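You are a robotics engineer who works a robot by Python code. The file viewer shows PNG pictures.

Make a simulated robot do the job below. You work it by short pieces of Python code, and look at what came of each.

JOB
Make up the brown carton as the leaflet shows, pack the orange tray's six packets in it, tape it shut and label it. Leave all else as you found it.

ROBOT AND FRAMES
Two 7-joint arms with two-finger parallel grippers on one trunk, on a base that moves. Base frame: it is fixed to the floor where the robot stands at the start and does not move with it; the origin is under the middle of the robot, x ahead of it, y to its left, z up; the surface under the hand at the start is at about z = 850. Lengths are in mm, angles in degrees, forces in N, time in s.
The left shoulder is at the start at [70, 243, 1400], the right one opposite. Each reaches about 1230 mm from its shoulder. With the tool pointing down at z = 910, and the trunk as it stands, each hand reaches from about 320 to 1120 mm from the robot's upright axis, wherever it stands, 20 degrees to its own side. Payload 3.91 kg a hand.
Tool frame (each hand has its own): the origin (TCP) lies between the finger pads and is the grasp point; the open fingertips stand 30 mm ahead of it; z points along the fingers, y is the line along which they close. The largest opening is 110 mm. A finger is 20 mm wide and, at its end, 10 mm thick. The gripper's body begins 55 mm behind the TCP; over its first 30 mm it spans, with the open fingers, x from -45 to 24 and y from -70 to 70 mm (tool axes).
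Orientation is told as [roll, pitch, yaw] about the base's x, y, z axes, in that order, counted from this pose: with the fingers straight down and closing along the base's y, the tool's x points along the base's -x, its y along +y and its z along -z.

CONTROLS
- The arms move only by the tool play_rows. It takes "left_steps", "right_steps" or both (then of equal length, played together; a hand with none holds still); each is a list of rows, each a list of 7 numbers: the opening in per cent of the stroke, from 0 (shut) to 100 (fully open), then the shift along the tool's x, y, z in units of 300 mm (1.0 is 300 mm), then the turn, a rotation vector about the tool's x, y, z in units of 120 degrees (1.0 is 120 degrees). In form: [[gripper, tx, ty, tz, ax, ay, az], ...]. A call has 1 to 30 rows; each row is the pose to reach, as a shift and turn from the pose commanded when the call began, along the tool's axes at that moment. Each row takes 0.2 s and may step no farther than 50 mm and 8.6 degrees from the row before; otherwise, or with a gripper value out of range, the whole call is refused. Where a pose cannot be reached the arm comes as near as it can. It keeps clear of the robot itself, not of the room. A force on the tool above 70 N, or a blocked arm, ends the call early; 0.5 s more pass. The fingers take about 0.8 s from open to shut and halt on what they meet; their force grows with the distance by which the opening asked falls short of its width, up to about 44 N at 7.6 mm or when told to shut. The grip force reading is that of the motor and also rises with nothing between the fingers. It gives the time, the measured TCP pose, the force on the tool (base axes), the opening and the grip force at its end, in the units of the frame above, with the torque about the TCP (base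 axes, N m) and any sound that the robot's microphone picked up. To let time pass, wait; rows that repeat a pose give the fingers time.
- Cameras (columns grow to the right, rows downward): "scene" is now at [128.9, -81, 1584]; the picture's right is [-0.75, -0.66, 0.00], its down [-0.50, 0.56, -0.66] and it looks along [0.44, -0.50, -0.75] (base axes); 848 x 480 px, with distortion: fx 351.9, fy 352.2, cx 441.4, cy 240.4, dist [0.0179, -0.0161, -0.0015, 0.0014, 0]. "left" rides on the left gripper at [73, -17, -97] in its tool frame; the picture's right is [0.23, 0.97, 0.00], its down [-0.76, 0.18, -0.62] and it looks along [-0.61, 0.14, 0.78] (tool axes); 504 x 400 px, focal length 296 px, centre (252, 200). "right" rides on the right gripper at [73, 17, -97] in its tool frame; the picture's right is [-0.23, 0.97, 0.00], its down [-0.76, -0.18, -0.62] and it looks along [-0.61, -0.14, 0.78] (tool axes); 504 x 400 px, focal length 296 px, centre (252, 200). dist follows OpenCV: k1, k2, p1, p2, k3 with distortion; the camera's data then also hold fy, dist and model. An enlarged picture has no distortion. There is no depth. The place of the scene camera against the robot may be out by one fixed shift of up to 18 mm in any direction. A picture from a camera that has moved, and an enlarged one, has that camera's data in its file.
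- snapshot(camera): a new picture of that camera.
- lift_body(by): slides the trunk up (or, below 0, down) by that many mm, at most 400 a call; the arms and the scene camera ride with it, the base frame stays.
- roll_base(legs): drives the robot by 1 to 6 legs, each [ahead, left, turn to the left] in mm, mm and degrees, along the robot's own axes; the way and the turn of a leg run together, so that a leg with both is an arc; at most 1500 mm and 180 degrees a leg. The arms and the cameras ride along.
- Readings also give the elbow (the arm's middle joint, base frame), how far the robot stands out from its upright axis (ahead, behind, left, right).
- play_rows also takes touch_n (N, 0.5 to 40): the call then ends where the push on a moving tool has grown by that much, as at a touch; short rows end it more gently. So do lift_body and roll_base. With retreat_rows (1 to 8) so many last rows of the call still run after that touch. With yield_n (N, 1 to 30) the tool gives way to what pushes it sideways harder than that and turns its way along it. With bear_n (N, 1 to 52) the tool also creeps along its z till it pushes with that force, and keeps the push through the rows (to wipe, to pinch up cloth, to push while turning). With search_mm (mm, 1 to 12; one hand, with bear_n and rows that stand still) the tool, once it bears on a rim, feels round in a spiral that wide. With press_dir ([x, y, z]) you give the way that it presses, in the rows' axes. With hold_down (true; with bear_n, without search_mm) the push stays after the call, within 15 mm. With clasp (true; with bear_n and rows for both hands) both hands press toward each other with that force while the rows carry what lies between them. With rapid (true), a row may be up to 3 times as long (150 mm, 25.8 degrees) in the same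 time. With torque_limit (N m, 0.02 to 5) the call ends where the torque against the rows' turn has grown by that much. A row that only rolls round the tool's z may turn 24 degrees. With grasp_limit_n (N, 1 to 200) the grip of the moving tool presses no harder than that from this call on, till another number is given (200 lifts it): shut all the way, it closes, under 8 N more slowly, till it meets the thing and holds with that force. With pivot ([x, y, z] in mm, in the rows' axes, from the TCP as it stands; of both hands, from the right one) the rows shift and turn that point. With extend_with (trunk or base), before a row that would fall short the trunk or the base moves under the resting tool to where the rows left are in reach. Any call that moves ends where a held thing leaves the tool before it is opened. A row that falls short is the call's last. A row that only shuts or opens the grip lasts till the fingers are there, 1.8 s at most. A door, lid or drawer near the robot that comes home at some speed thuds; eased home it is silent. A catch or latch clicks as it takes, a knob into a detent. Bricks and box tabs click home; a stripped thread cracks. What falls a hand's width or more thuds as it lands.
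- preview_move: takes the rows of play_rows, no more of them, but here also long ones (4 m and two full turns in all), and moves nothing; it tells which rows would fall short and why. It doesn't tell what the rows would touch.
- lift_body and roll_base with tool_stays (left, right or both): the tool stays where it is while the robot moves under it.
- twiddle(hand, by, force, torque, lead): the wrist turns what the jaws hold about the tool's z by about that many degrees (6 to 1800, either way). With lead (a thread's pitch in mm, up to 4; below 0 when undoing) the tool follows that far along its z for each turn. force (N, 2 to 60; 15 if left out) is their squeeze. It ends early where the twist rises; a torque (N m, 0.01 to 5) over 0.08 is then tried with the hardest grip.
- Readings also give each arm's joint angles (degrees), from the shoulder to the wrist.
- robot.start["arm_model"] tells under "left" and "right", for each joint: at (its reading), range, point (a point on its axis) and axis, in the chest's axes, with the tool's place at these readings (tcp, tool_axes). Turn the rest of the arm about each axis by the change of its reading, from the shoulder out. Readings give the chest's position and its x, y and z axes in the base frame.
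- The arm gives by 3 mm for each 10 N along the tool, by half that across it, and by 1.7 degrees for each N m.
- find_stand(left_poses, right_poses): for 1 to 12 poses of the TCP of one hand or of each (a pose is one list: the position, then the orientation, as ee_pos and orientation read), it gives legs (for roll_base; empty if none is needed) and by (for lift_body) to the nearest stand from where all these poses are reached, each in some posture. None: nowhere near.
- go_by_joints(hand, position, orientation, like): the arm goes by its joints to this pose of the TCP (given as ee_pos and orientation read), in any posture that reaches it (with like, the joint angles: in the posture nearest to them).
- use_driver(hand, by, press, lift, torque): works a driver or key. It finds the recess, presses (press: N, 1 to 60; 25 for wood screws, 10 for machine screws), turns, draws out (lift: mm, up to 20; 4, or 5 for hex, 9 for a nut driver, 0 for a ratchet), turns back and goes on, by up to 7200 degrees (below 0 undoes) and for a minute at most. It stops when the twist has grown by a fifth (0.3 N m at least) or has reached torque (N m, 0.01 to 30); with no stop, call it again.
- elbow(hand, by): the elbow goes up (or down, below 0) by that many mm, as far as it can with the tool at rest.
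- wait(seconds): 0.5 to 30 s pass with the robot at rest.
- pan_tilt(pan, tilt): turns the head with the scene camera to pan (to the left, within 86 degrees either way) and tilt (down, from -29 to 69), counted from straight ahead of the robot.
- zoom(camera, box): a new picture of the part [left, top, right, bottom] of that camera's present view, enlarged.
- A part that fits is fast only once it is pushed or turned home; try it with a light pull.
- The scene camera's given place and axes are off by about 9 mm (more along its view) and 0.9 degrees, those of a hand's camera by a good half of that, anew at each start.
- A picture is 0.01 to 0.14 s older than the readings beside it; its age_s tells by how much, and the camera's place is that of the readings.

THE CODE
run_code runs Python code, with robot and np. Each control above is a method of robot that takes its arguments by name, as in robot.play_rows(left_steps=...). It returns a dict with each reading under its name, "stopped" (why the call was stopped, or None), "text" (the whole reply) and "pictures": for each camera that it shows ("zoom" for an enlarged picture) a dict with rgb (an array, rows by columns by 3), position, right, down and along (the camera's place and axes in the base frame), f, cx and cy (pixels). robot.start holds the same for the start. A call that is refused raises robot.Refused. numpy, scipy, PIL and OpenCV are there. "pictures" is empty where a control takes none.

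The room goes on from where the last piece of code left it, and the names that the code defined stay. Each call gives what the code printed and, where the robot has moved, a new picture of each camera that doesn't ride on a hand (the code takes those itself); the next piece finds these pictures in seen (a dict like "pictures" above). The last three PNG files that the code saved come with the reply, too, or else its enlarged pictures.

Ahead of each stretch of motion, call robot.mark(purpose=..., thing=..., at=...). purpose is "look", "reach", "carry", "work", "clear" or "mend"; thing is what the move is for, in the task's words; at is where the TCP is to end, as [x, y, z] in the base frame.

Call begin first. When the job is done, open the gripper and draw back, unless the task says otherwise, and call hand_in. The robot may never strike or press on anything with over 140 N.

Request:
begin()

```text
The code runs in /workdir/runs/start0.
t: 0.0
left_ee_pos: [842.0, -59.3, 1074.5]
left_orientation: [0.1, 0.1, 0.0]
left_ft_force: [0.4, 0.7, -0.9]
left_moment: [0.01, 0.01, 0.02]
left_grip_width: 110.0
left_gripper_force: 0.1
left_joint angles: [77.3, 18.6, -85.3, 83.3, 77.7, -88.8, 64.3]
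left_elbow: [582.8, 380.1, 1288.2]
right_ee_pos: [462.8, -576.2, 1021.0]
right_orientation: [0.1, 0.1, 0.0]
right_ft_force: [0.7, 0.4, -0.5]
right_moment: [-0.01, -0.03, 0.03]
right_grip_width: 109.9
right_gripper_force: 0.0
right_joint angles: [4.0, 102.8, -36.7, 126.2, 80.4, -56.1, 34.6]
right_elbow: [93.8, -774.4, 1502.0]
trunk travel left (down, up): [-845.0, 95.0]
robot x, y, heading: [0.5, -0.1, -0.2]
stands out: [897.0, 270.0, 458.0, 870.0]
chest position: [10.6, -5.9, 1399.1]
chest axes: [[1.0, 0.0, -0.0082], [0.0, 1.0, 0.0042], [0.0082, -0.0042, 1.0]]
head pan, tilt: [-48.5, 48.0]
at 0 s; pictures: scene
```

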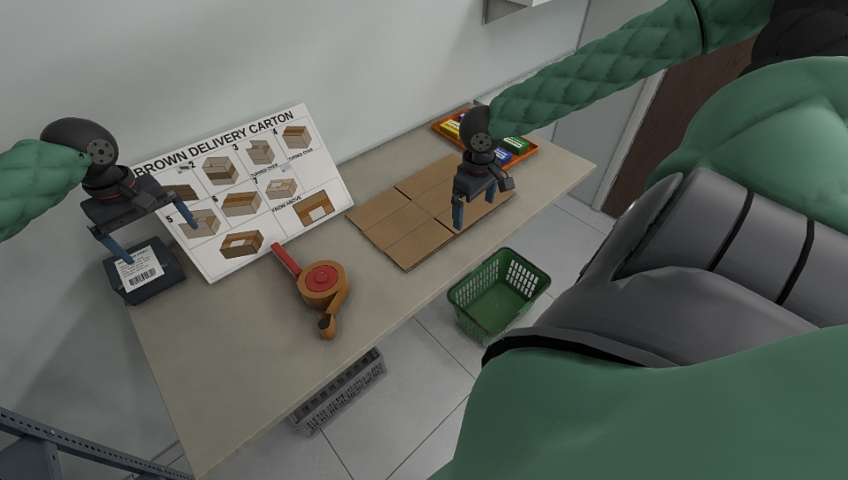

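```python
from PIL import Image
import json
def save(p,name,scale=1):
    im=Image.fromarray(np.asarray(p['rgb']).astype(np.uint8))
    if scale!=1: im=im.resize((int(im.width*scale),int(im.height*scale)),Image.LANCZOS)
    im.save(name)
r=robot.zoom(camera='scene',box=[125,95,365,290])
print(r['text'])
save(r['pictures']['zoom'],'z1.png')
print({k:(v if k!='rgb' else v.shape) for k,v in r['pictures']['zoom'].items()})
r=robot.snapshot(camera='left'); save(r['pictures']['left'],'l.png',2)
r=robot.snapshot(camera='right'); save(r['pictures']['right'],'r.png',2)
print(robot.start.keys())
print(robot.start['arm_model'])
```

```text
2.48 times; it has an f, cx and cy of its own
{'position': array([ 128.9,  -81. , 1584. ]), 'right': array([-0.7485, -0.6631,  0.0034]), 'down': array([-0.4979,  0.5586, -0.6634]), 'along': array([ 0.438 , -0.4982, -0.7483]), 'f': 871.1, 'cx': 910.2, 'cy': 358.1, 'age_s': 0.036, 'rgb': (482, 848, 3)}
dict_keys(['stopped', 'text', 't', 'left_ee_pos', 'left_orientation', 'left_ft_force', 'left_moment', 'left_grip_width', 'left_gripper_force', 'left_joint angles', 'left_elbow', 'right_ee_pos', 'right_orientation', 'right_ft_force', 'right_moment', 'right_grip_width', 'right_gripper_force', 'right_joint angles', 'right_elbow', 'trunk travel left (down, up)', 'robot x, y, heading', 'stands out', 'chest position', 'chest axes', 'head pan, tilt', 'pictures', 'arm_model'])
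{'left': {'at': [77.28, 18.6, -85.32, 83.29, 77.67, -88.82, 64.33], 'range': [[-66.0, 170.0], [-23.0, 147.0], [-147.0, 147.0], [2.0, 144.0], [-164.0, 164.0], [-115.0, 115.0], [-172.0, 172.0]], 'point': [[58.5, 161.7, 0.6], [58.5, 248.3, 0.2], [208.8, 299.9, -32.6], [571.6, 385.3, -108.6], [673.6, 257.2, -117.4], [820.9, -48.7, -119.9], [821.8, -49.1, -174.9]], 'axis': [[0.0, -1.0, 0.0042], [0.2121, 0.0041, 0.9772], [-0.9262, -0.318, 0.2024], [-0.186, -0.0814, -0.9792], [-0.4339, 0.9009, 0.0075], [-0.9009, -0.4338, -0.0108], [-0.0155, 0.0072, 0.9999]], 'slides': [False, False, False, False, False, False, False], 'tcp': [823.9, -50.0, -309.9], 'tool_axes': [[-0.9999, -0.0007, -0.0154], [-0.0006, 1.0, -0.0072], [0.0155, -0.0072, -0.9999]]}, 'right': {'at': [3.98, 102.77, -36.69, 126.24, 80.45, -56.11, 34.64], 'range': [[-66.0, 170.0], [-23.0, 147.0], [-147.0, 147.0], [2.0, 144.0], [-164.0, 164.0], [-115.0, 115.0], [-172.0, 172.0]], 'point': [[58.5, -150.0, 1.9], [58.5, -236.7, 2.2], [55.7, -394.7, 38.6], [80.6, -768.6, 104.3], [209.0, -726.0, 11.7], [443.8, -567.2, -175.2], [444.6, -567.5, -230.2]], 'axis': [[0.0, -1.0, 0.0042], [-0.997, -0.0003, -0.0775], [-0.0172, -0.9743, 0.2244], [0.535, 0.1806, 0.8253], [0.6914, 0.4677, -0.5506], [0.5675, -0.8232, 0.0133], [0.0145, -0.0062, -0.9999]], 'slides': [False, False, False, False, False, False, False], 'tcp': [446.5, -568.4, -365.1], 'tool_axes': [[-0.9999, 0.0008, -0.0145], [0.0009, 1.0, -0.0062], [0.0145, -0.0062, -0.9999]]}}
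at 0 s; pictures: z1.png, l.png, r.png
```

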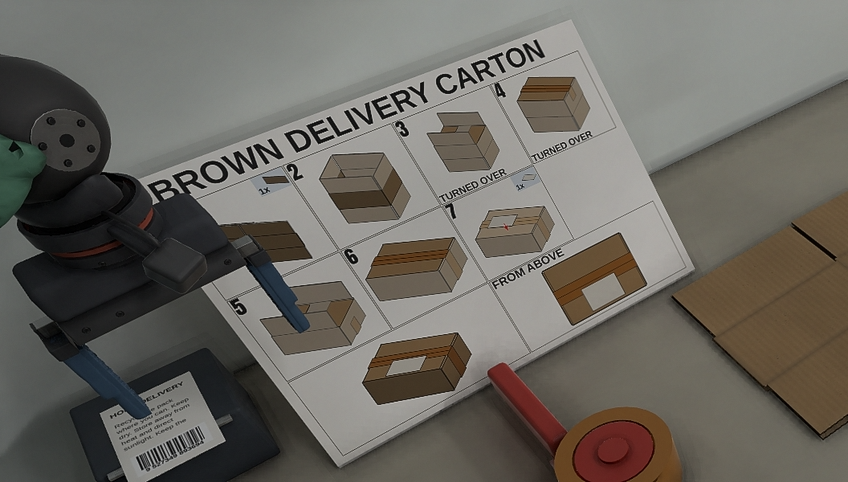

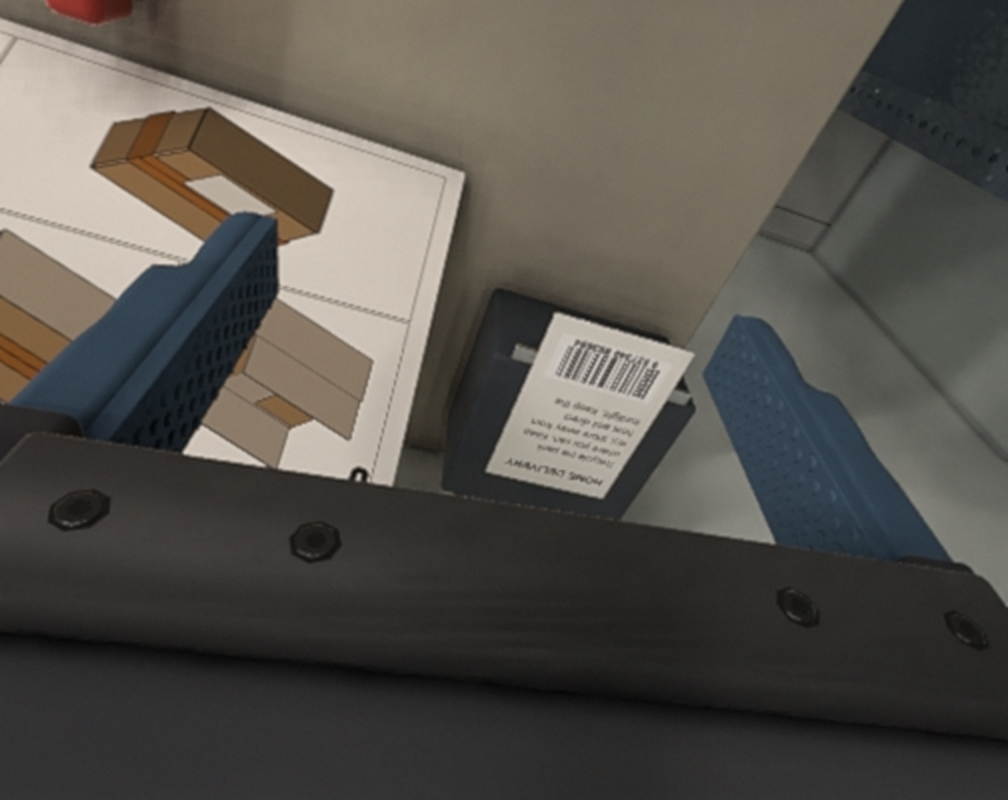

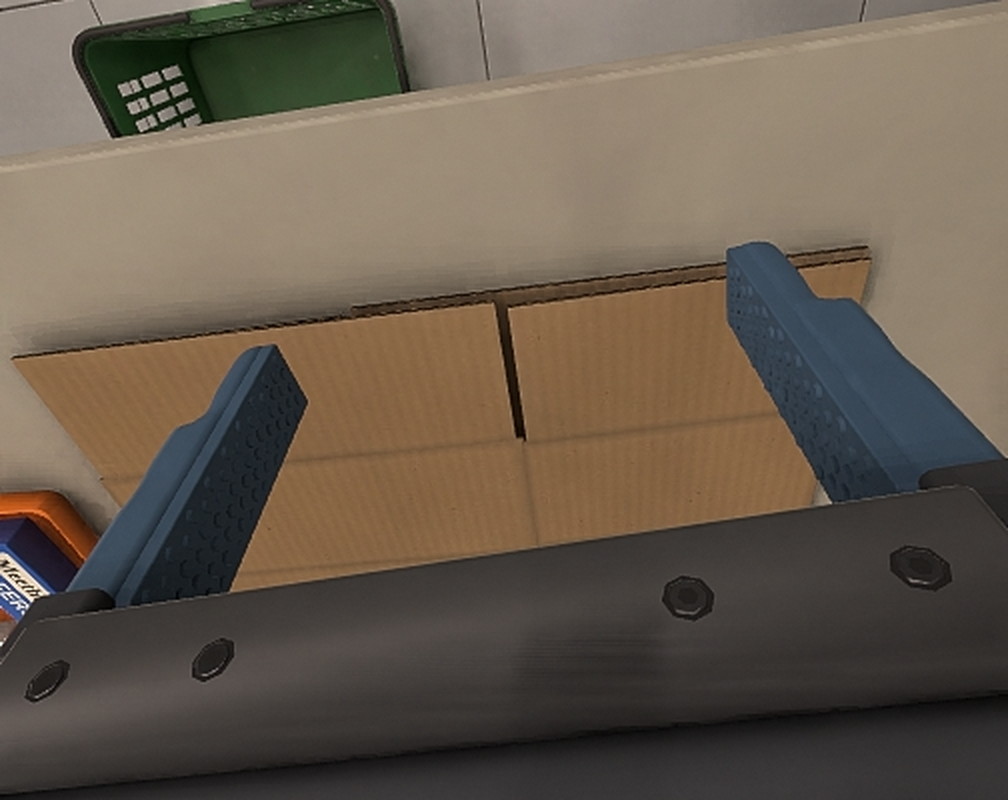

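```python
def zoom(box,name,cam='scene',scale=1):
    r=robot.zoom(camera=cam,box=box); p=r['pictures']['zoom']; save(p,name,scale); return p
zoom([150,140,260,215],'z1.png',scale=1.5)
zoom([230,110,330,180],'z2.png',scale=1.5)
zoom([190,165,345,270],'z3.png',scale=1.5)
```

```text
at 0 s; pictures: z1.png, z2.png, z3.png
```

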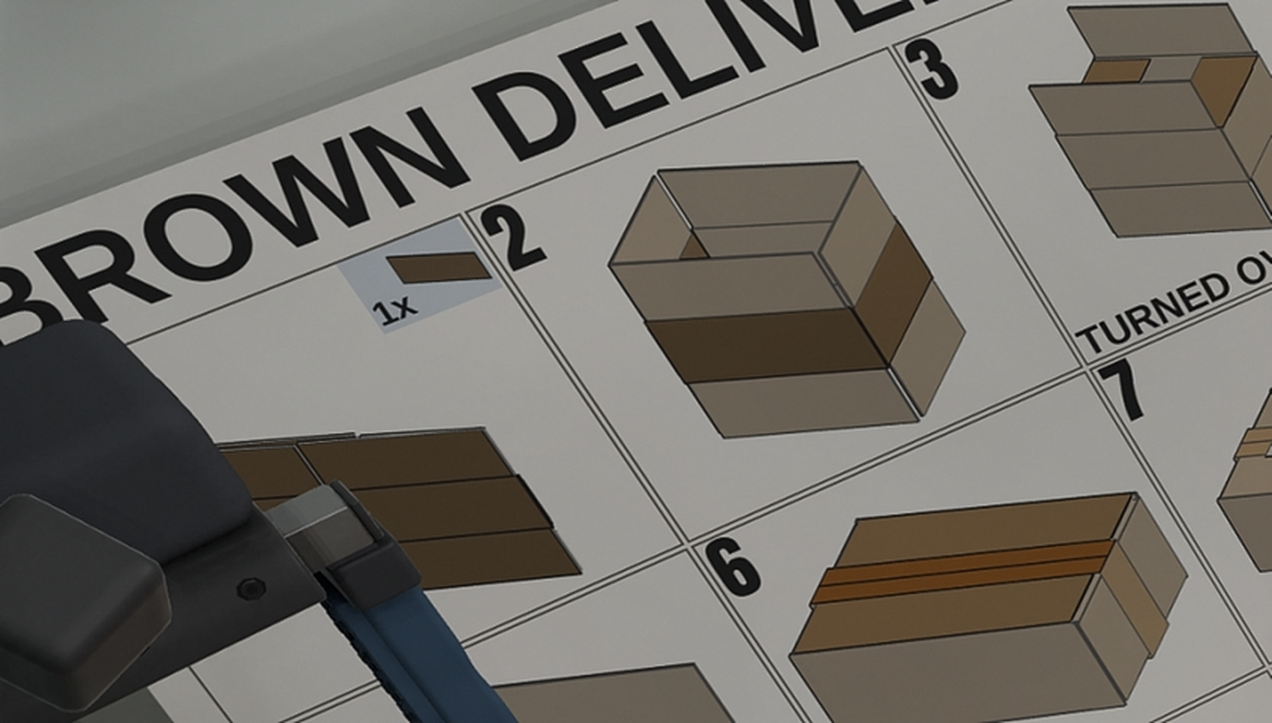

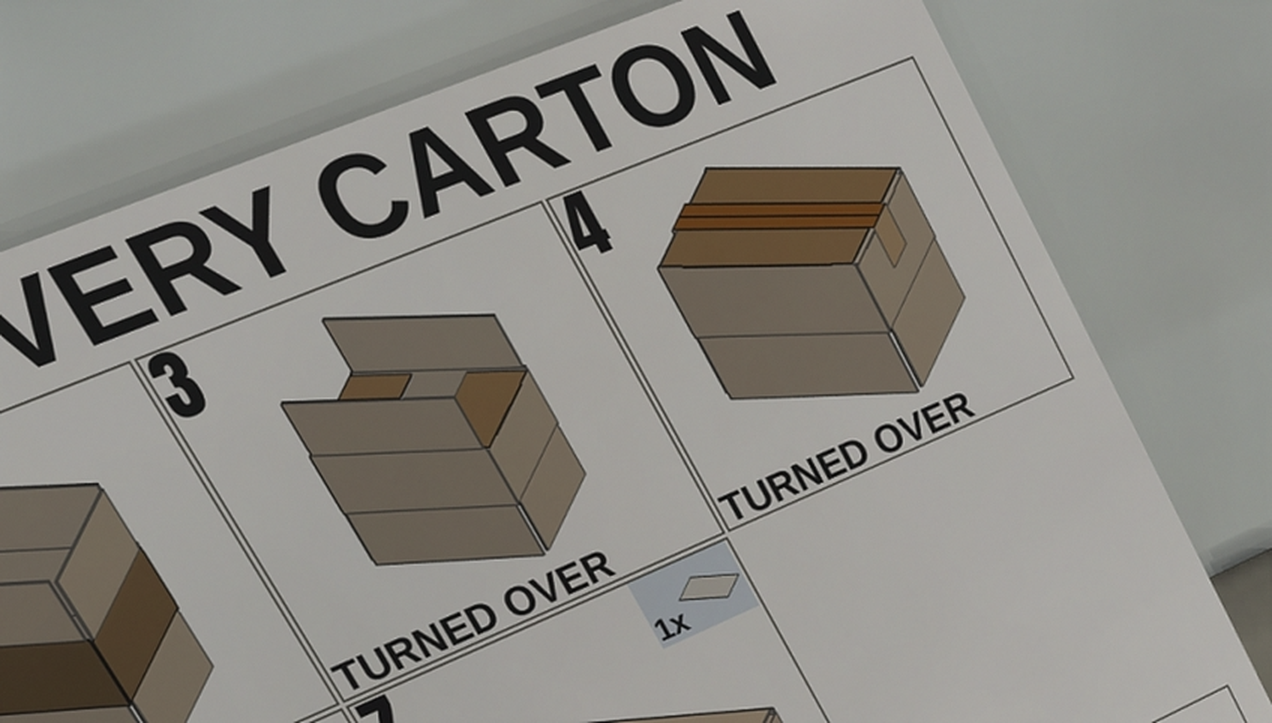

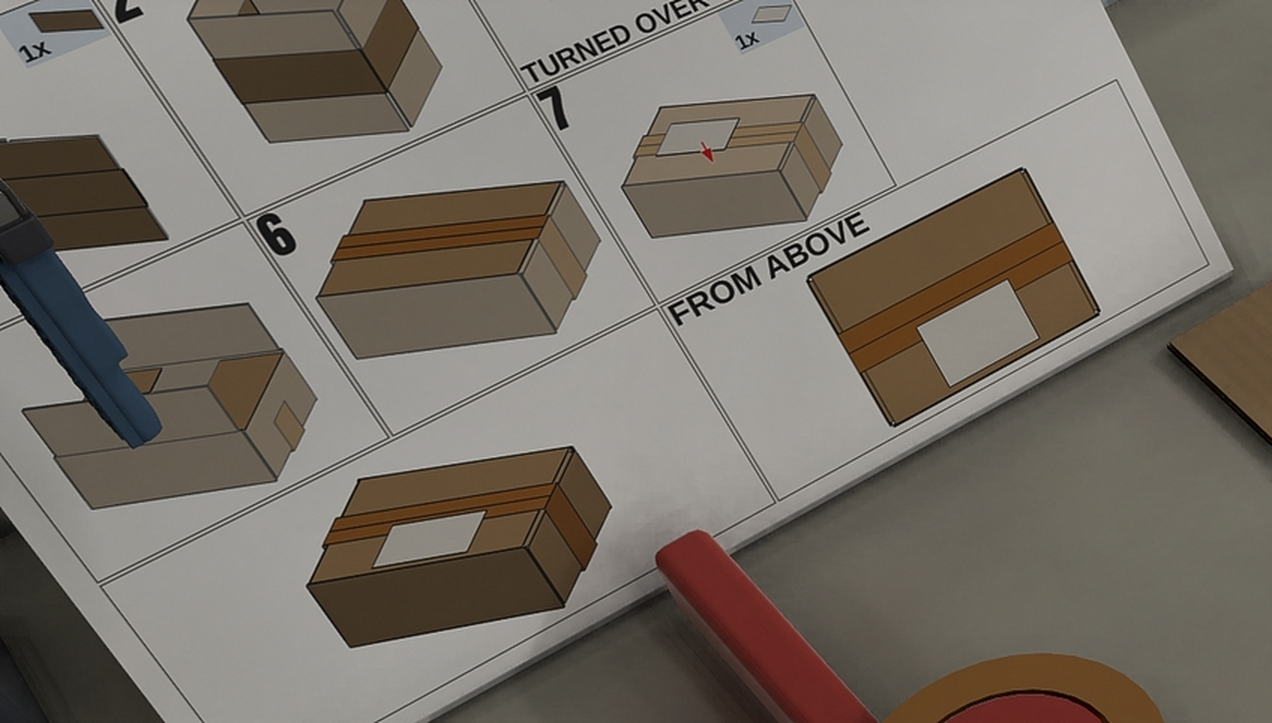

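```python
pg=zoom([250,230,380,350],'z1.png',scale=1.5)
pc=zoom([335,130,545,280],'z2.png',scale=1.5)
pt=zoom([420,90,560,180],'z3.png',scale=1.5)
```

```text
at 0 s; pictures: z1.png, z2.png, z3.png
```

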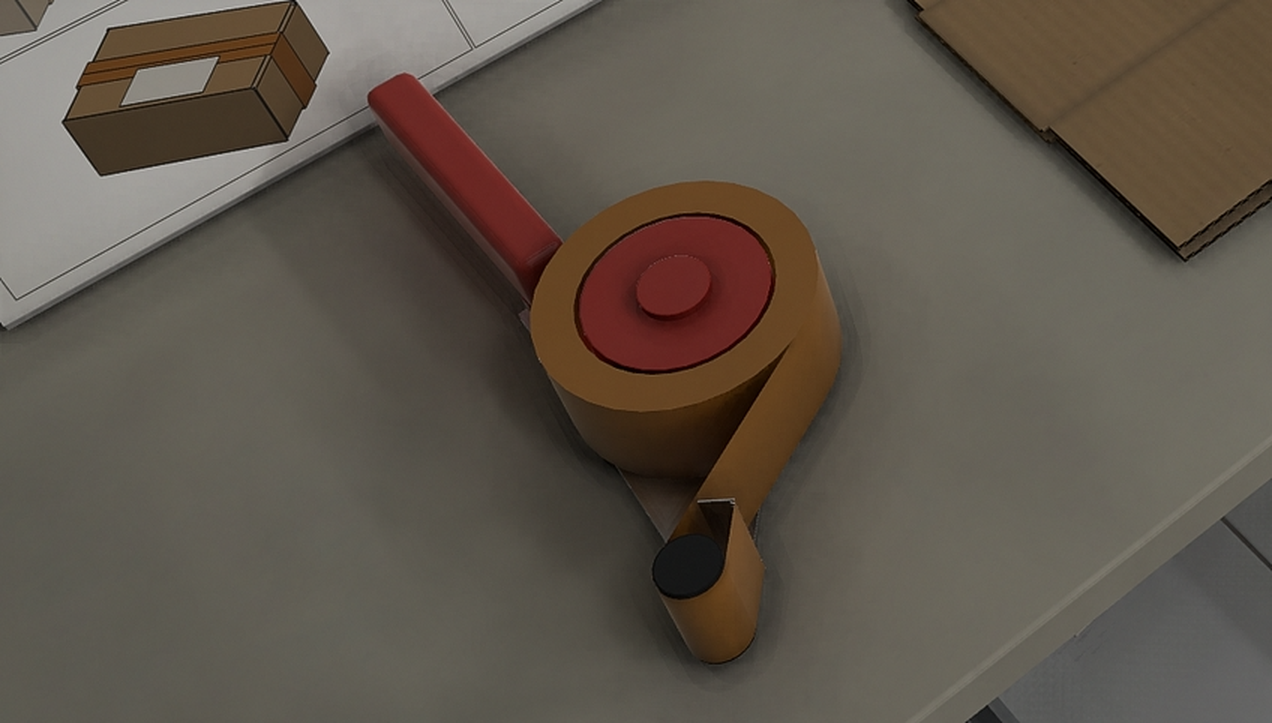

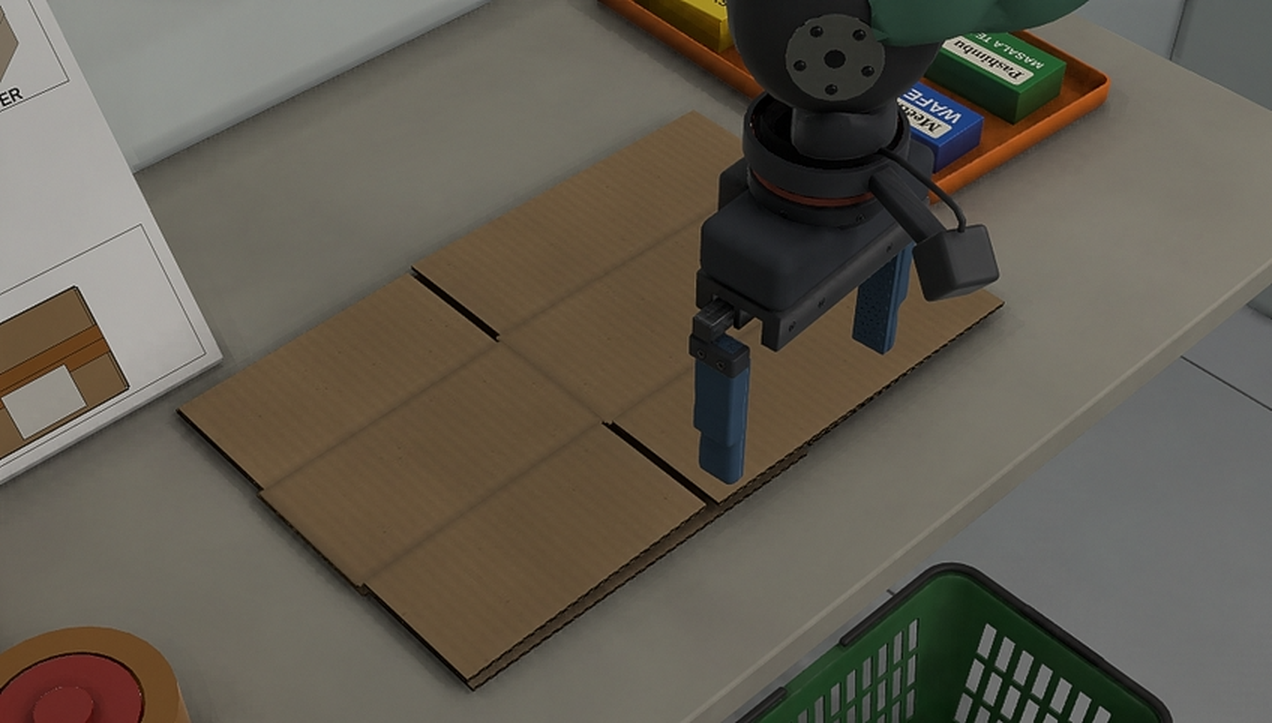

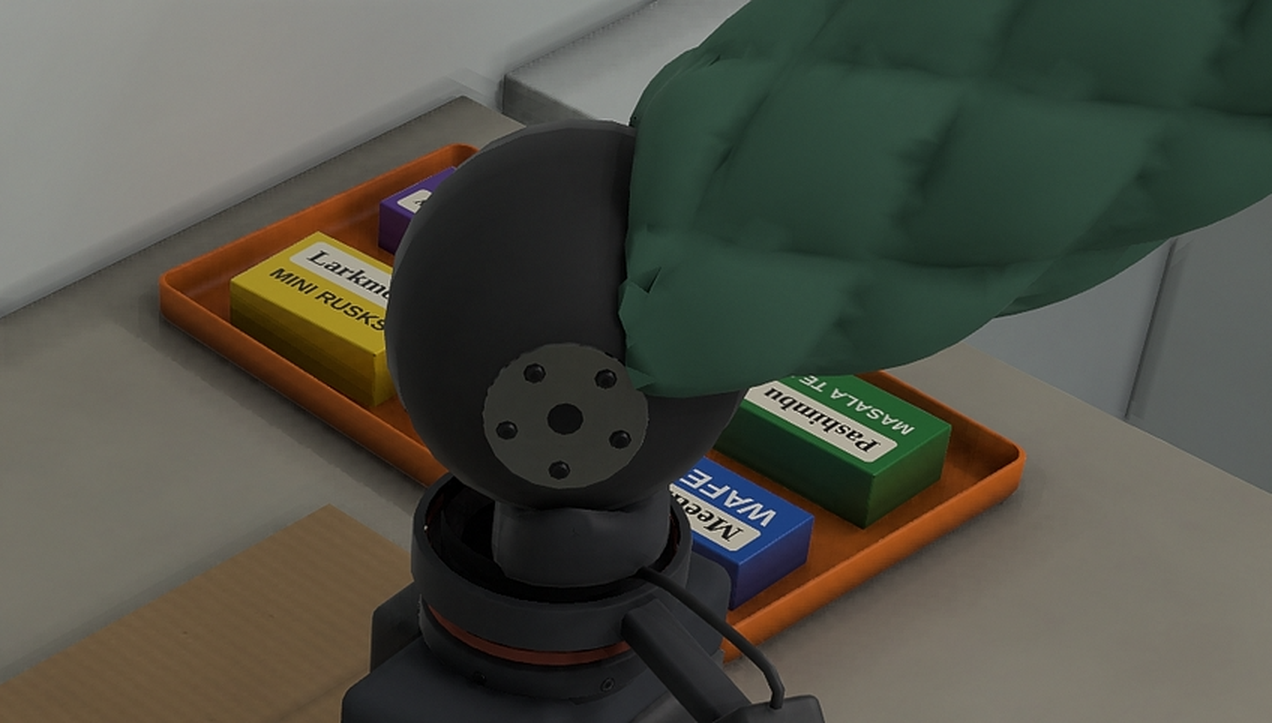

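```python
import cv2
from scipy.spatial.transform import Rotation as Rot
np.set_printoptions(precision=1,suppress=True,linewidth=160)
def camR(p): return np.array([p['right'],p['down'],p['along']],float)
def ray(p,u,v):
    f=p['f']; fy=p.get('fy',f)
    if p.get('dist') is not None:
        K=np.array([[f,0,p['cx']],[0,fy,p['cy']],[0,0,1]])
        x,y=cv2.undistortPoints(np.array([[[u,v]]],float),K,np.array(p['dist'],float))[0,0]
    else: x,y=(u-p['cx'])/f,(v-p['cy'])/fy
    d=camR(p).T@np.array([x,y,1.]); return d/np.linalg.norm(d)
def hit(p,u,v,z=850,s=1):
    d=ray(p,(u+.5)/s-.5,(v+.5)/s-.5); o=np.array(p['position'],float); return o+d*(z-o[2])/d[2]
def proj(p,P):
    P=np.atleast_2d(P).astype(float); c=(P-np.array(p['position']))@camR(p).T
    f=p['f']; fy=p.get('fy',f)
    x=c[:,0]/c[:,2]; y=c[:,1]/c[:,2]
    if p.get('dist') is not None:
        k1,k2,p1,p2,k3=p['dist']; r2=x*x+y*y; k=1+k1*r2+k2*r2**2+k3*r2**3
        x,y=x*k+2*p1*x*y+p2*(r2+2*x*x), y*k+p1*(r2+2*y*y)+2*p2*x*y
    return np.c_[x*f+p['cx'],y*fy+p['cy']]
def topview(p,name,xr,yr,z=850,s=1.0,grid=100):
    # image: up = +x, left = +y
    W=int((yr[1]-yr[0])*s); H=int((xr[1]-xr[0])*s)
    uu,vv=np.meshgrid(np.arange(W),np.arange(H))
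    P=np.c_[(xr[1]-vv/s).ravel(),(yr[1]-uu/s).ravel(),np.full(W*H,z)]
    q=proj(p,P).astype(np.float32)
    im=cv2.remap(np.ascontiguousarray(p['rgb']).astype(np.uint8),q[:,0].reshape(H,W),q[:,1].reshape(H,W),cv2.INTER_CUBIC)
    if grid:
        ov=im.copy()
        for x in range(int(np.ceil(xr[0]/grid))*grid,int(xr[1])+1,grid):
            v=int((xr[1]-x)*s); cv2.line(ov,(0,v),(W,v),(0,255,255),1); cv2.putText(im,str(x),(2,v-2),0,.4,(255,255,0),1); cv2.putText(ov,str(x),(2,v-2),0,.4,(255,255,0),1)
        for y in range(int(np.ceil(yr[0]/grid))*grid,int(yr[1])+1,grid):
            u=int((yr[1]-y)*s); cv2.line(ov,(u,0),(u,H),(0,255,255),1); cv2.putText(im,str(y),(u+2,12),0,.4,(255,255,0),1); cv2.putText(ov,str(y),(u+2,12),0,.4,(255,255,0),1)
        im=cv2.addWeighted(im,.7,ov,.3,0)
    Image.fromarray(im).save(name)
s0=robot.snapshot(camera='scene')['pictures']['scene']
print({k:v for k,v in s0.items() if k!='rgb'})
topview(s0,'t.png',(100,1150),(-1400,250),s=0.85)
for n,(u,v) in dict(FL=(178,410),NL=(473,688),NR=(1003,303),FR=(694,112),slitF0=(413,270),slitF1=(498,338),slitN0=(607,423),slitN1=(712,502),Lf=(260,492),Ln=(363,590),low=(805,452)).items():
    print(n,hit(pc,u,v,856,1.5))
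```

```text
{'position': array([ 128.9,  -81. , 1584. ]), 'right': array([-0.7, -0.7,  0. ]), 'down': array([-0.5,  0.6, -0.7]), 'along': array([ 0.4, -0.5, -0.7]), 'f': 351.9, 'cx': 441.4, 'cy': 240.4, 'fy': 352.2, 'dist': array([ 0., -0., -0.,  0.,  0.]), 'model': 'radial', 'age_s': 0.036}
FL [ 832.7 -450.9  856. ]
NL [ 549. -423.  856.]
NR [ 512.3 -869.7  856. ]
FR [ 799.7 -897.5  856. ]
slitF0 [ 822.3 -637.3  856. ]
slitF1 [ 733.2 -627.2  856. ]
slitN0 [ 629.9 -616.7  856. ]
slitN1 [ 540.6 -609.3  856. ]
Lf [ 742.5 -439.9  856. ]
Ln [ 642.5 -429.7  856. ]
low [ 525.2 -677.3  856. ]
at 0 s; pictures: t.png
```

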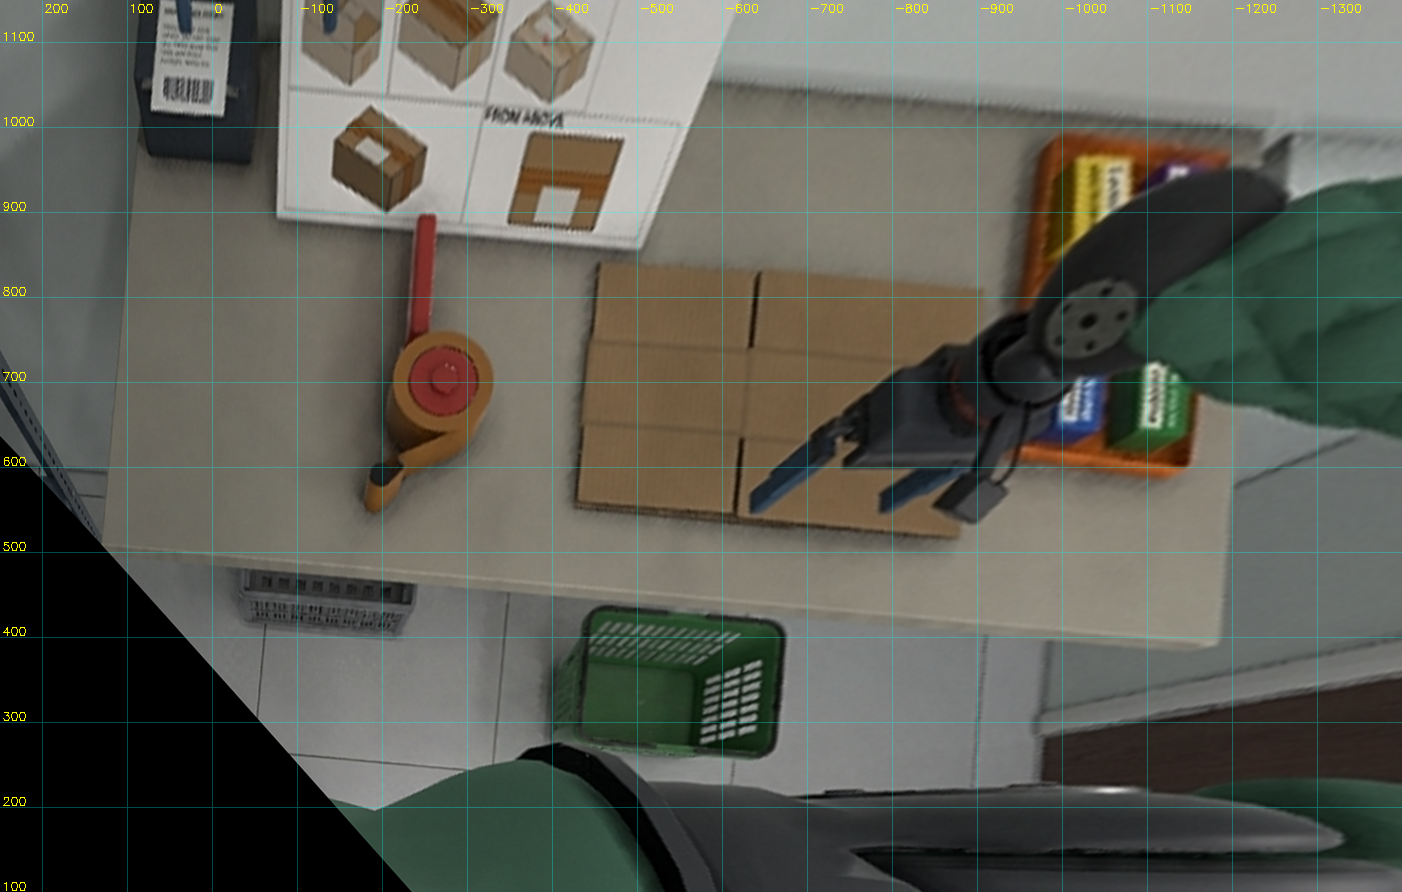

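```python
pr=robot.snapshot(camera='right')['pictures']['right']
print({k:v for k,v in pr.items() if k!='rgb'})
a=zoom([160,110,290,213],'z1.png','right',2)
b=zoom([340,90,450,177],'z2.png','right',2)
c=zoom([395,215,475,275],'z3.png','scene',1.5)
```

```text
{'position': array([ 390.6, -559.8, 1118.2]), 'right': array([0.2, 1. , 0. ]), 'down': array([ 0.8, -0.2,  0.6]), 'along': array([ 0.6, -0.1, -0.8]), 'f': 296.2, 'cx': 252.0, 'cy': 200.0, 'age_s': 0.032}
at 0 s; pictures: z1.png, z2.png, z3.png
```

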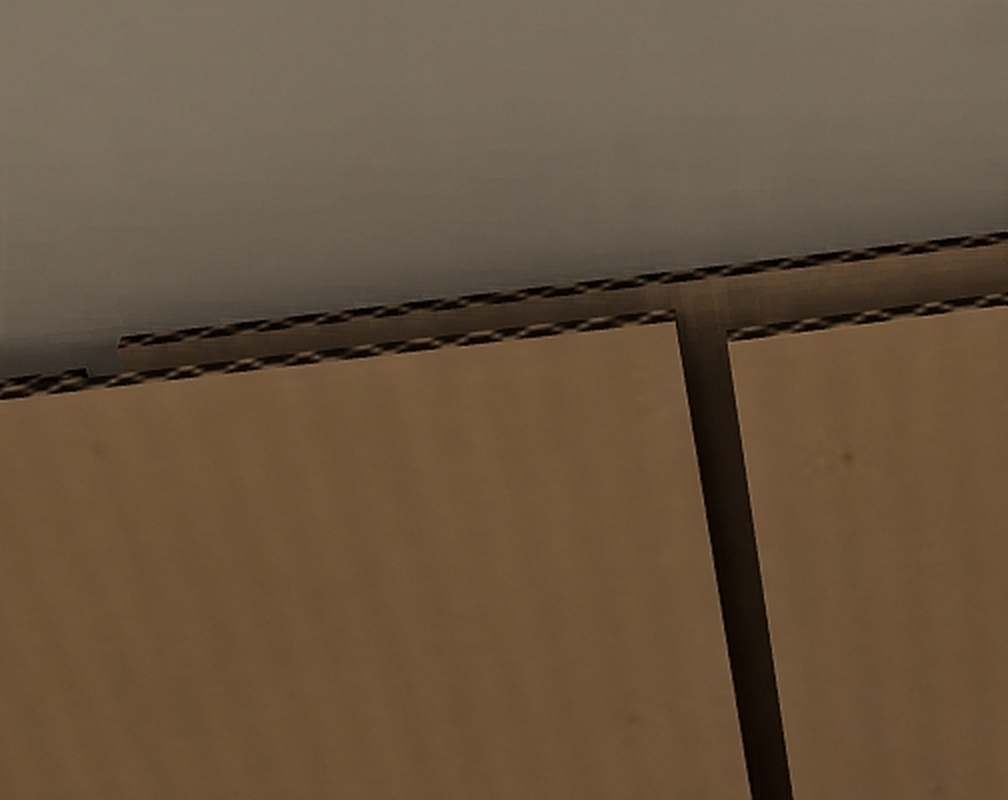

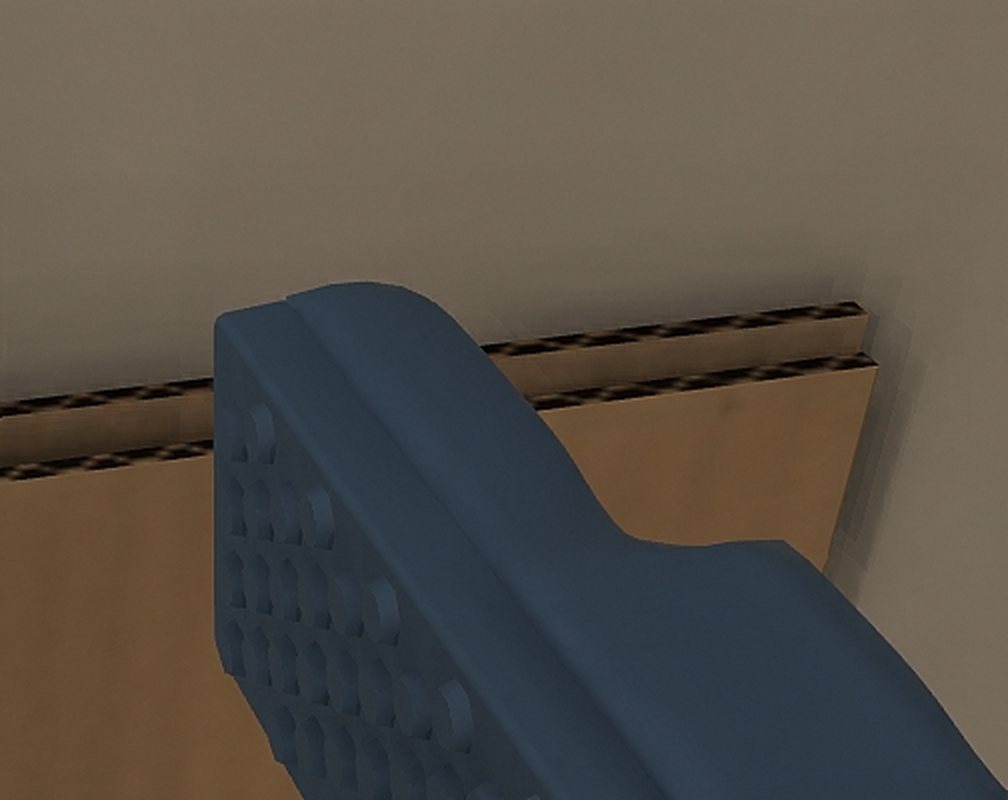

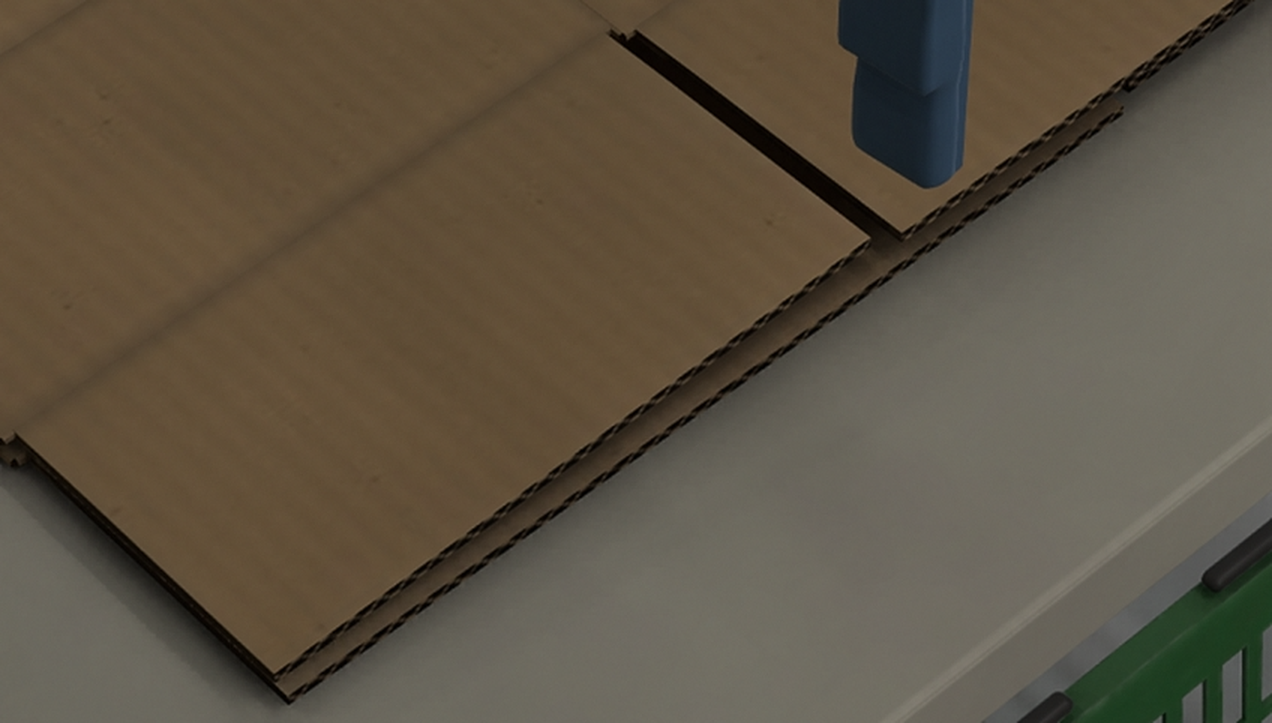

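```python
g0=zoom([300,295,356,345],'z1.png','scene',1.5)
g0w=zoom([255,235,375,345],'g0w.png','scene',1.5)
lb0=zoom([95,225,200,315],'z2.png','scene',1.5)
lbl0=zoom([205,130,365,270],'z3.png','left',2)
pl0=robot.snapshot(camera='left')['pictures']['left']
import os; os.utime('z1.png')
```

```text
at 0 s; pictures: z2.png, z3.png, z1.png
```

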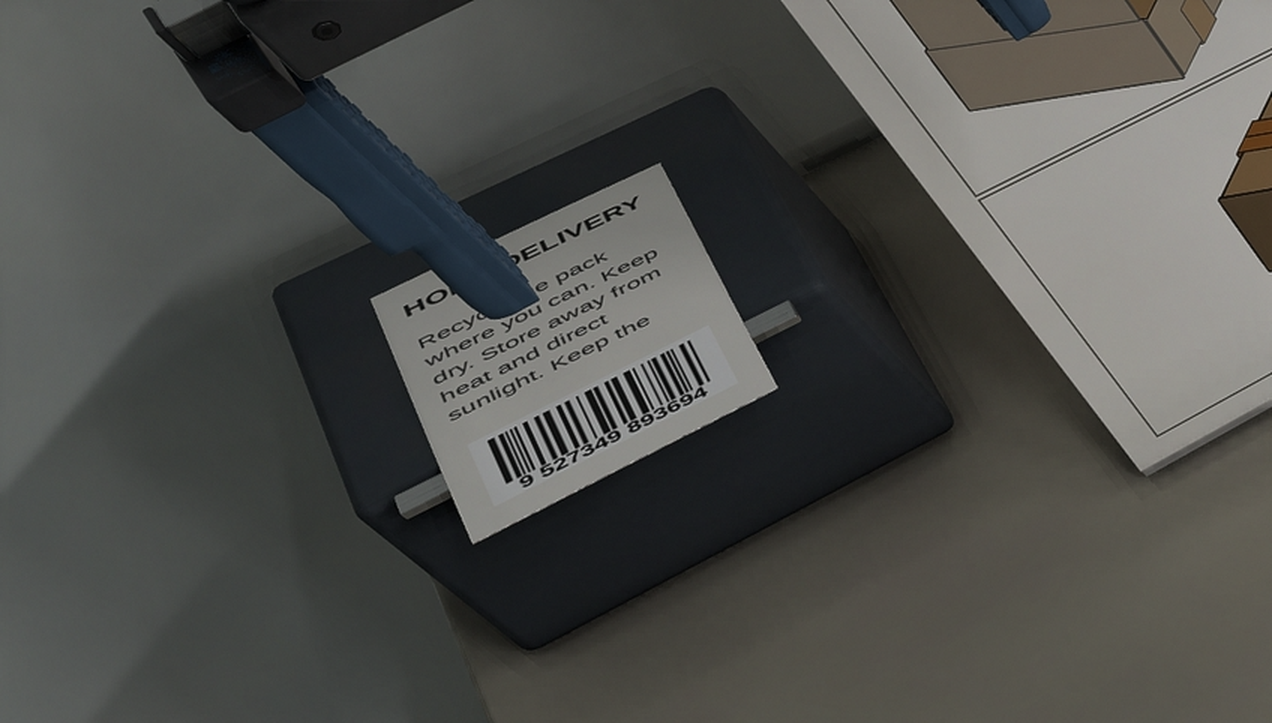

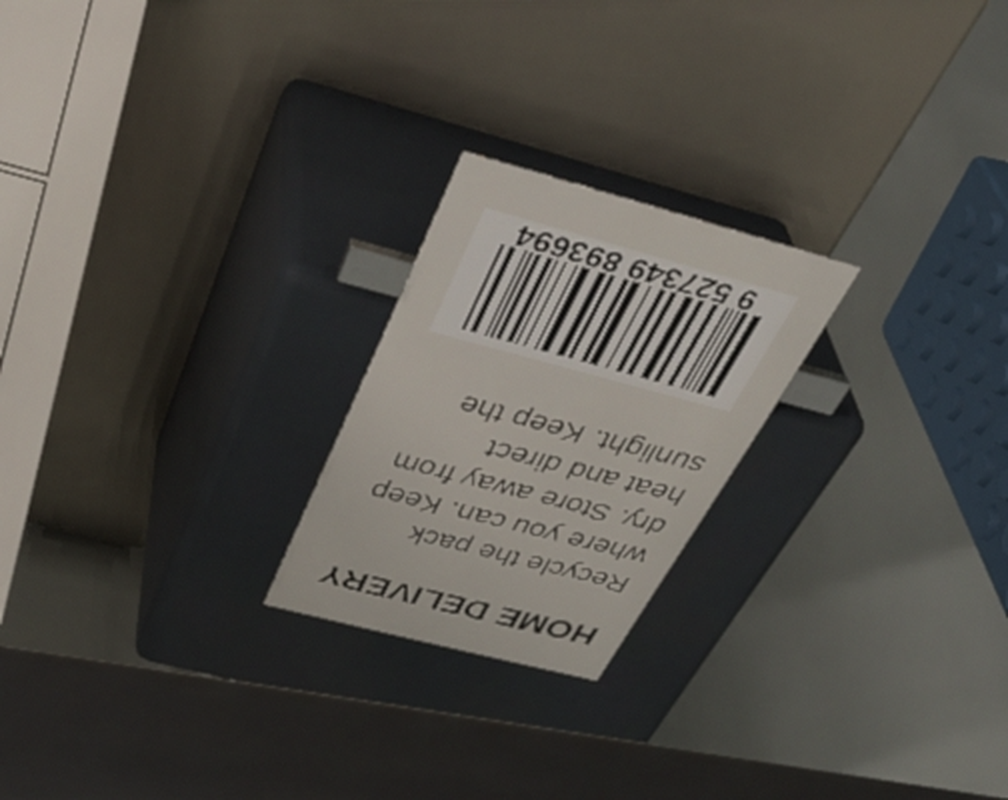

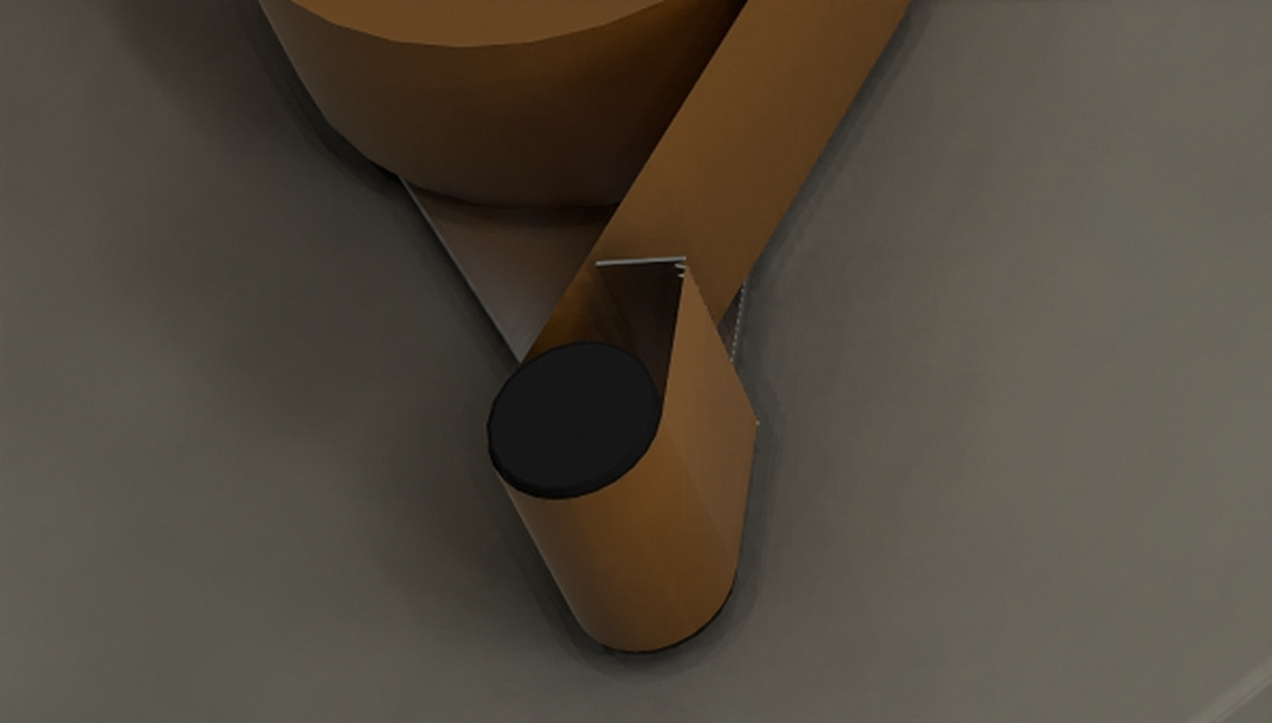

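```python
def tri(obs):
    A=np.zeros((3,3));b=np.zeros(3);L=[]
    for p,u,v,s in obs:
        d=ray(p,(u+.5)/s-.5,(v+.5)/s-.5);o=np.array(p['position'],float);M=np.eye(3)-np.outer(d,d);A+=M;b+=M@o;L.append((o,M))
    X=np.linalg.solve(A,b); return X,[round(float(np.linalg.norm(M@(X-o))),1) for o,M in L]
for n,a_,b_ in [('NL',(472,544),(861,267)),('NR',(777,388),(463,151)),('FR',(660,163),(264,604)),('FL',(371,298),(597,681)),('barR',(793,301),(338,280)),('barL',(395,497),(835,414))]:
    print(n,tri([(lb0,*a_,1.5),(lbl0,*b_,2)]))
for z in (900,905,908):
    print(z,'roller top',hit(g0,574,418,z,1.5),'l',hit(g0,487,430,z,1.5),'r',hit(g0,662,405,z,1.5),'blade',hit(g0,597,264,z,1.5),hit(g0,686,258,z,1.5))
print('roller bottom',hit(g0,655,580,853,1.5),'blade bottom',hit(g0,759,423,853,1.5))
for z in (900,905): print('roll',hit(pg,674,296,z,1.5),hit(pg,530,320,z,1.5),hit(pg,818,272,z,1.5))
for z in (885,890,895): print('handle',hit(pg,368,97,z,1.5),hit(pg,410,73,z,1.5),hit(pg,520,272,z,1.5),hit(pg,562,242,z,1.5))
topview(g0w,'t.png',(480,900),(-380,-120),z=905,s=2.5,grid=50)
```

```text
NL (array([901.9,  50.5, 943.9]), [3.5, 3.5])
NR (array([889.9, -23.1, 950.9]), [1.2, 1.2])
FR (array([969.7, -35.7, 973.4]), [2.1, 2.1])
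FL (array([1002.8,   38.5,  950.6]), [4.8, 4.8])
barR (array([913.9, -37.7, 955. ]), [0.2, 0.2])
barL (array([931.5,  58.6, 945.1]), [3.8, 3.8])
900 roller top [ 559.  -189.7  900. ] l [ 567. -180.  900.] r [ 551.  -199.6  900. ] blade [ 577.7 -207.4  900. ] [ 568.5 -217.   900. ]
905 roller top [ 555.9 -188.9  905. ] l [ 563.8 -179.2  905. ] r [ 547.9 -198.7  905. ] blade [ 574.4 -206.5  905. ] [ 565.3 -216.   905. ]
908 roller top [ 554.  -188.4  908. ] l [ 561.8 -178.8  908. ] r [ 546.1 -198.2  908. ] blade [ 572.5 -206.   908. ] [ 563.4 -215.4  908. ]
roller bottom [ 556.3 -188.8  853. ] blade bottom [ 566. -216.  853.]
roll [ 659.9 -256.2  900. ] [ 692.2 -212.3  900. ] [ 627.  -300.9  900. ]
roll [ 656.  -254.9  905. ] [ 688.1 -211.3  905. ] [ 623.4 -299.3  905. ]
handle [ 857.7 -234.8  885. ] [ 856.5 -254.4  885. ] [ 727.8 -225.8  885. ] [ 728.1 -245.7  885. ]
handle [ 852.5 -233.7  890. ] [ 851.3 -253.2  890. ] [ 723.5 -224.7  890. ] [ 723.8 -244.5  890. ]
handle [ 847.3 -232.6  895. ] [ 846.1 -251.9  895. ] [ 719.2 -223.7  895. ] [ 719.5 -243.3  895. ]
at 0 s; pictures: t.png
```

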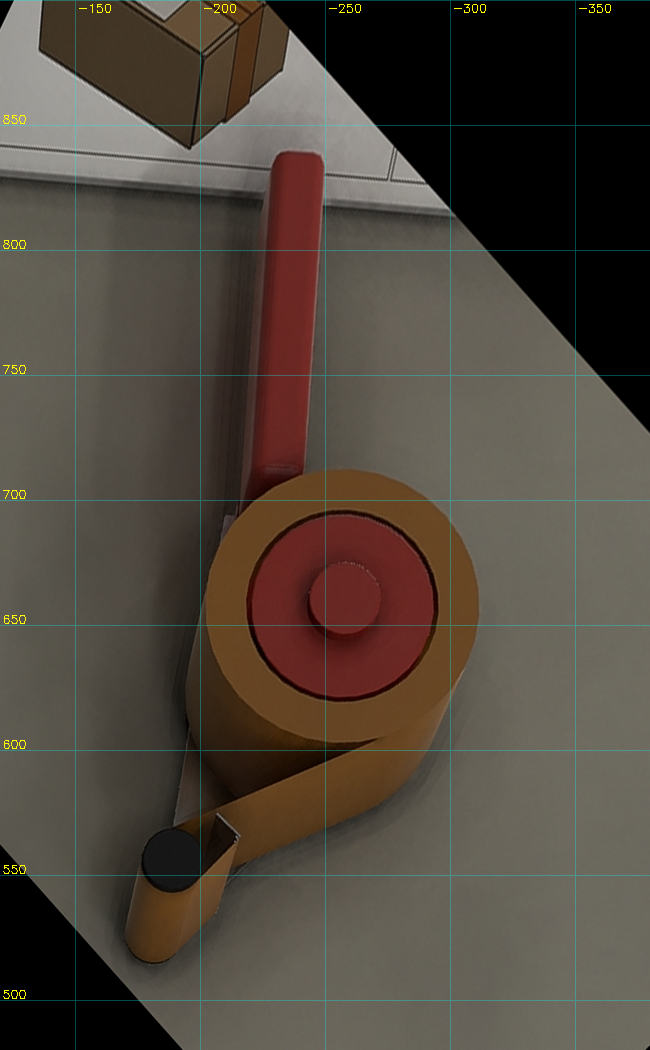

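```python
def show(r,keys=('t','stopped')):
    print('t',r['t'],'stopped:',r['stopped'])
    for h in ('left','right'):
        if h+'_ee_pos' in r:
            print(' ',h,'pos',np.array(r[h+'_ee_pos']),'ori',np.array(r[h+'_orientation']),'F',np.array(r[h+'_ft_force']),'M',list(r[h+'_moment']),'w',r[h+'_grip_width'],'gf',r[h+'_gripper_force'],'q',np.round(r[h+'_joint angles']).astype(int))
robot.mark(purpose='reach',thing='brown carton',at=[753,-686,1074])
r=robot.roll_base(legs=[[-54,-558,-4.9]])
print(r['text'])
r=robot.pan_tilt(pan=0,tilt=48)
print(r['text'])
```

```text
t: 4.3
left_ee_pos: [750.3, -697.1, 1075.4]
left_orientation: [0.3, 0.1, -5.5]
left_ft_force: [0.3, 0.5, 0.1]
left_moment: [0.0, 0.01, -0.02]
left_grip_width: 110.0
left_gripper_force: 0.0
left_joint angles: [77.3, 18.7, -85.3, 83.4, 77.7, -88.8, 64.3]
left_elbow: [538.3, -232.1, 1287.7]
right_ee_pos: [325.1, -1174.9, 1020.5]
right_orientation: [0.2, 0.2, -5.5]
right_ft_force: [1.0, -0.8, -0.1]
right_moment: [-0.01, 0.0, 0.03]
right_grip_width: 109.9
right_gripper_force: 0.0
right_joint angles: [3.9, 102.7, -36.5, 126.3, 80.5, -56.3, 34.7]
right_elbow: [-63.4, -1336.3, 1499.4]
trunk travel left (down, up): [-845.0, 95.0]
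robot x, y, heading: [-81.3, -557.7, -6.1]
stands out: [897.0, 270.0, 456.0, 873.0]
chest position: [-70.4, -565.8, 1400.6]
chest axes: [[0.9953, -0.0964, -0.0079], [0.0964, 0.9953, 0.0059], [0.0073, -0.0066, 1.0]]
head pan, tilt: [-48.5, 48.0]
t: 5.9
left_ee_pos: [751.1, -696.4, 1074.4]
left_orientation: [0.2, 0.1, -5.5]
left_ft_force: [0.6, -0.9, 0.1]
left_moment: [0.01, 0.0, -0.03]
left_grip_width: 110.0
left_gripper_force: 0.1
left_joint angles: [77.3, 18.6, -85.3, 83.3, 77.7, -88.9, 64.4]
left_elbow: [533.3, -234.1, 1290.6]
right_ee_pos: [325.3, -1175.4, 1021.0]
right_orientation: [0.2, 0.2, -5.5]
right_ft_force: [0.6, -0.2, 0.4]
right_moment: [0.02, 0.01, -0.02]
right_grip_width: 109.9
right_gripper_force: 0.0
right_joint angles: [3.9, 102.7, -36.6, 126.2, 80.6, -56.1, 34.5]
right_elbow: [-62.2, -1337.4, 1499.6]
trunk travel left (down, up): [-845.0, 95.0]
robot x, y, heading: [-81.2, -557.4, -6.1]
stands out: [897.0, 270.0, 457.0, 870.0]
chest position: [-68.9, -563.3, 1398.8]
chest axes: [[0.9953, -0.0962, -0.0082], [0.0963, 0.9953, 0.0042], [0.0078, -0.005, 1.0]]
head pan, tilt: [-0.1, 48.0]
at 6 s; pictures: scene
```

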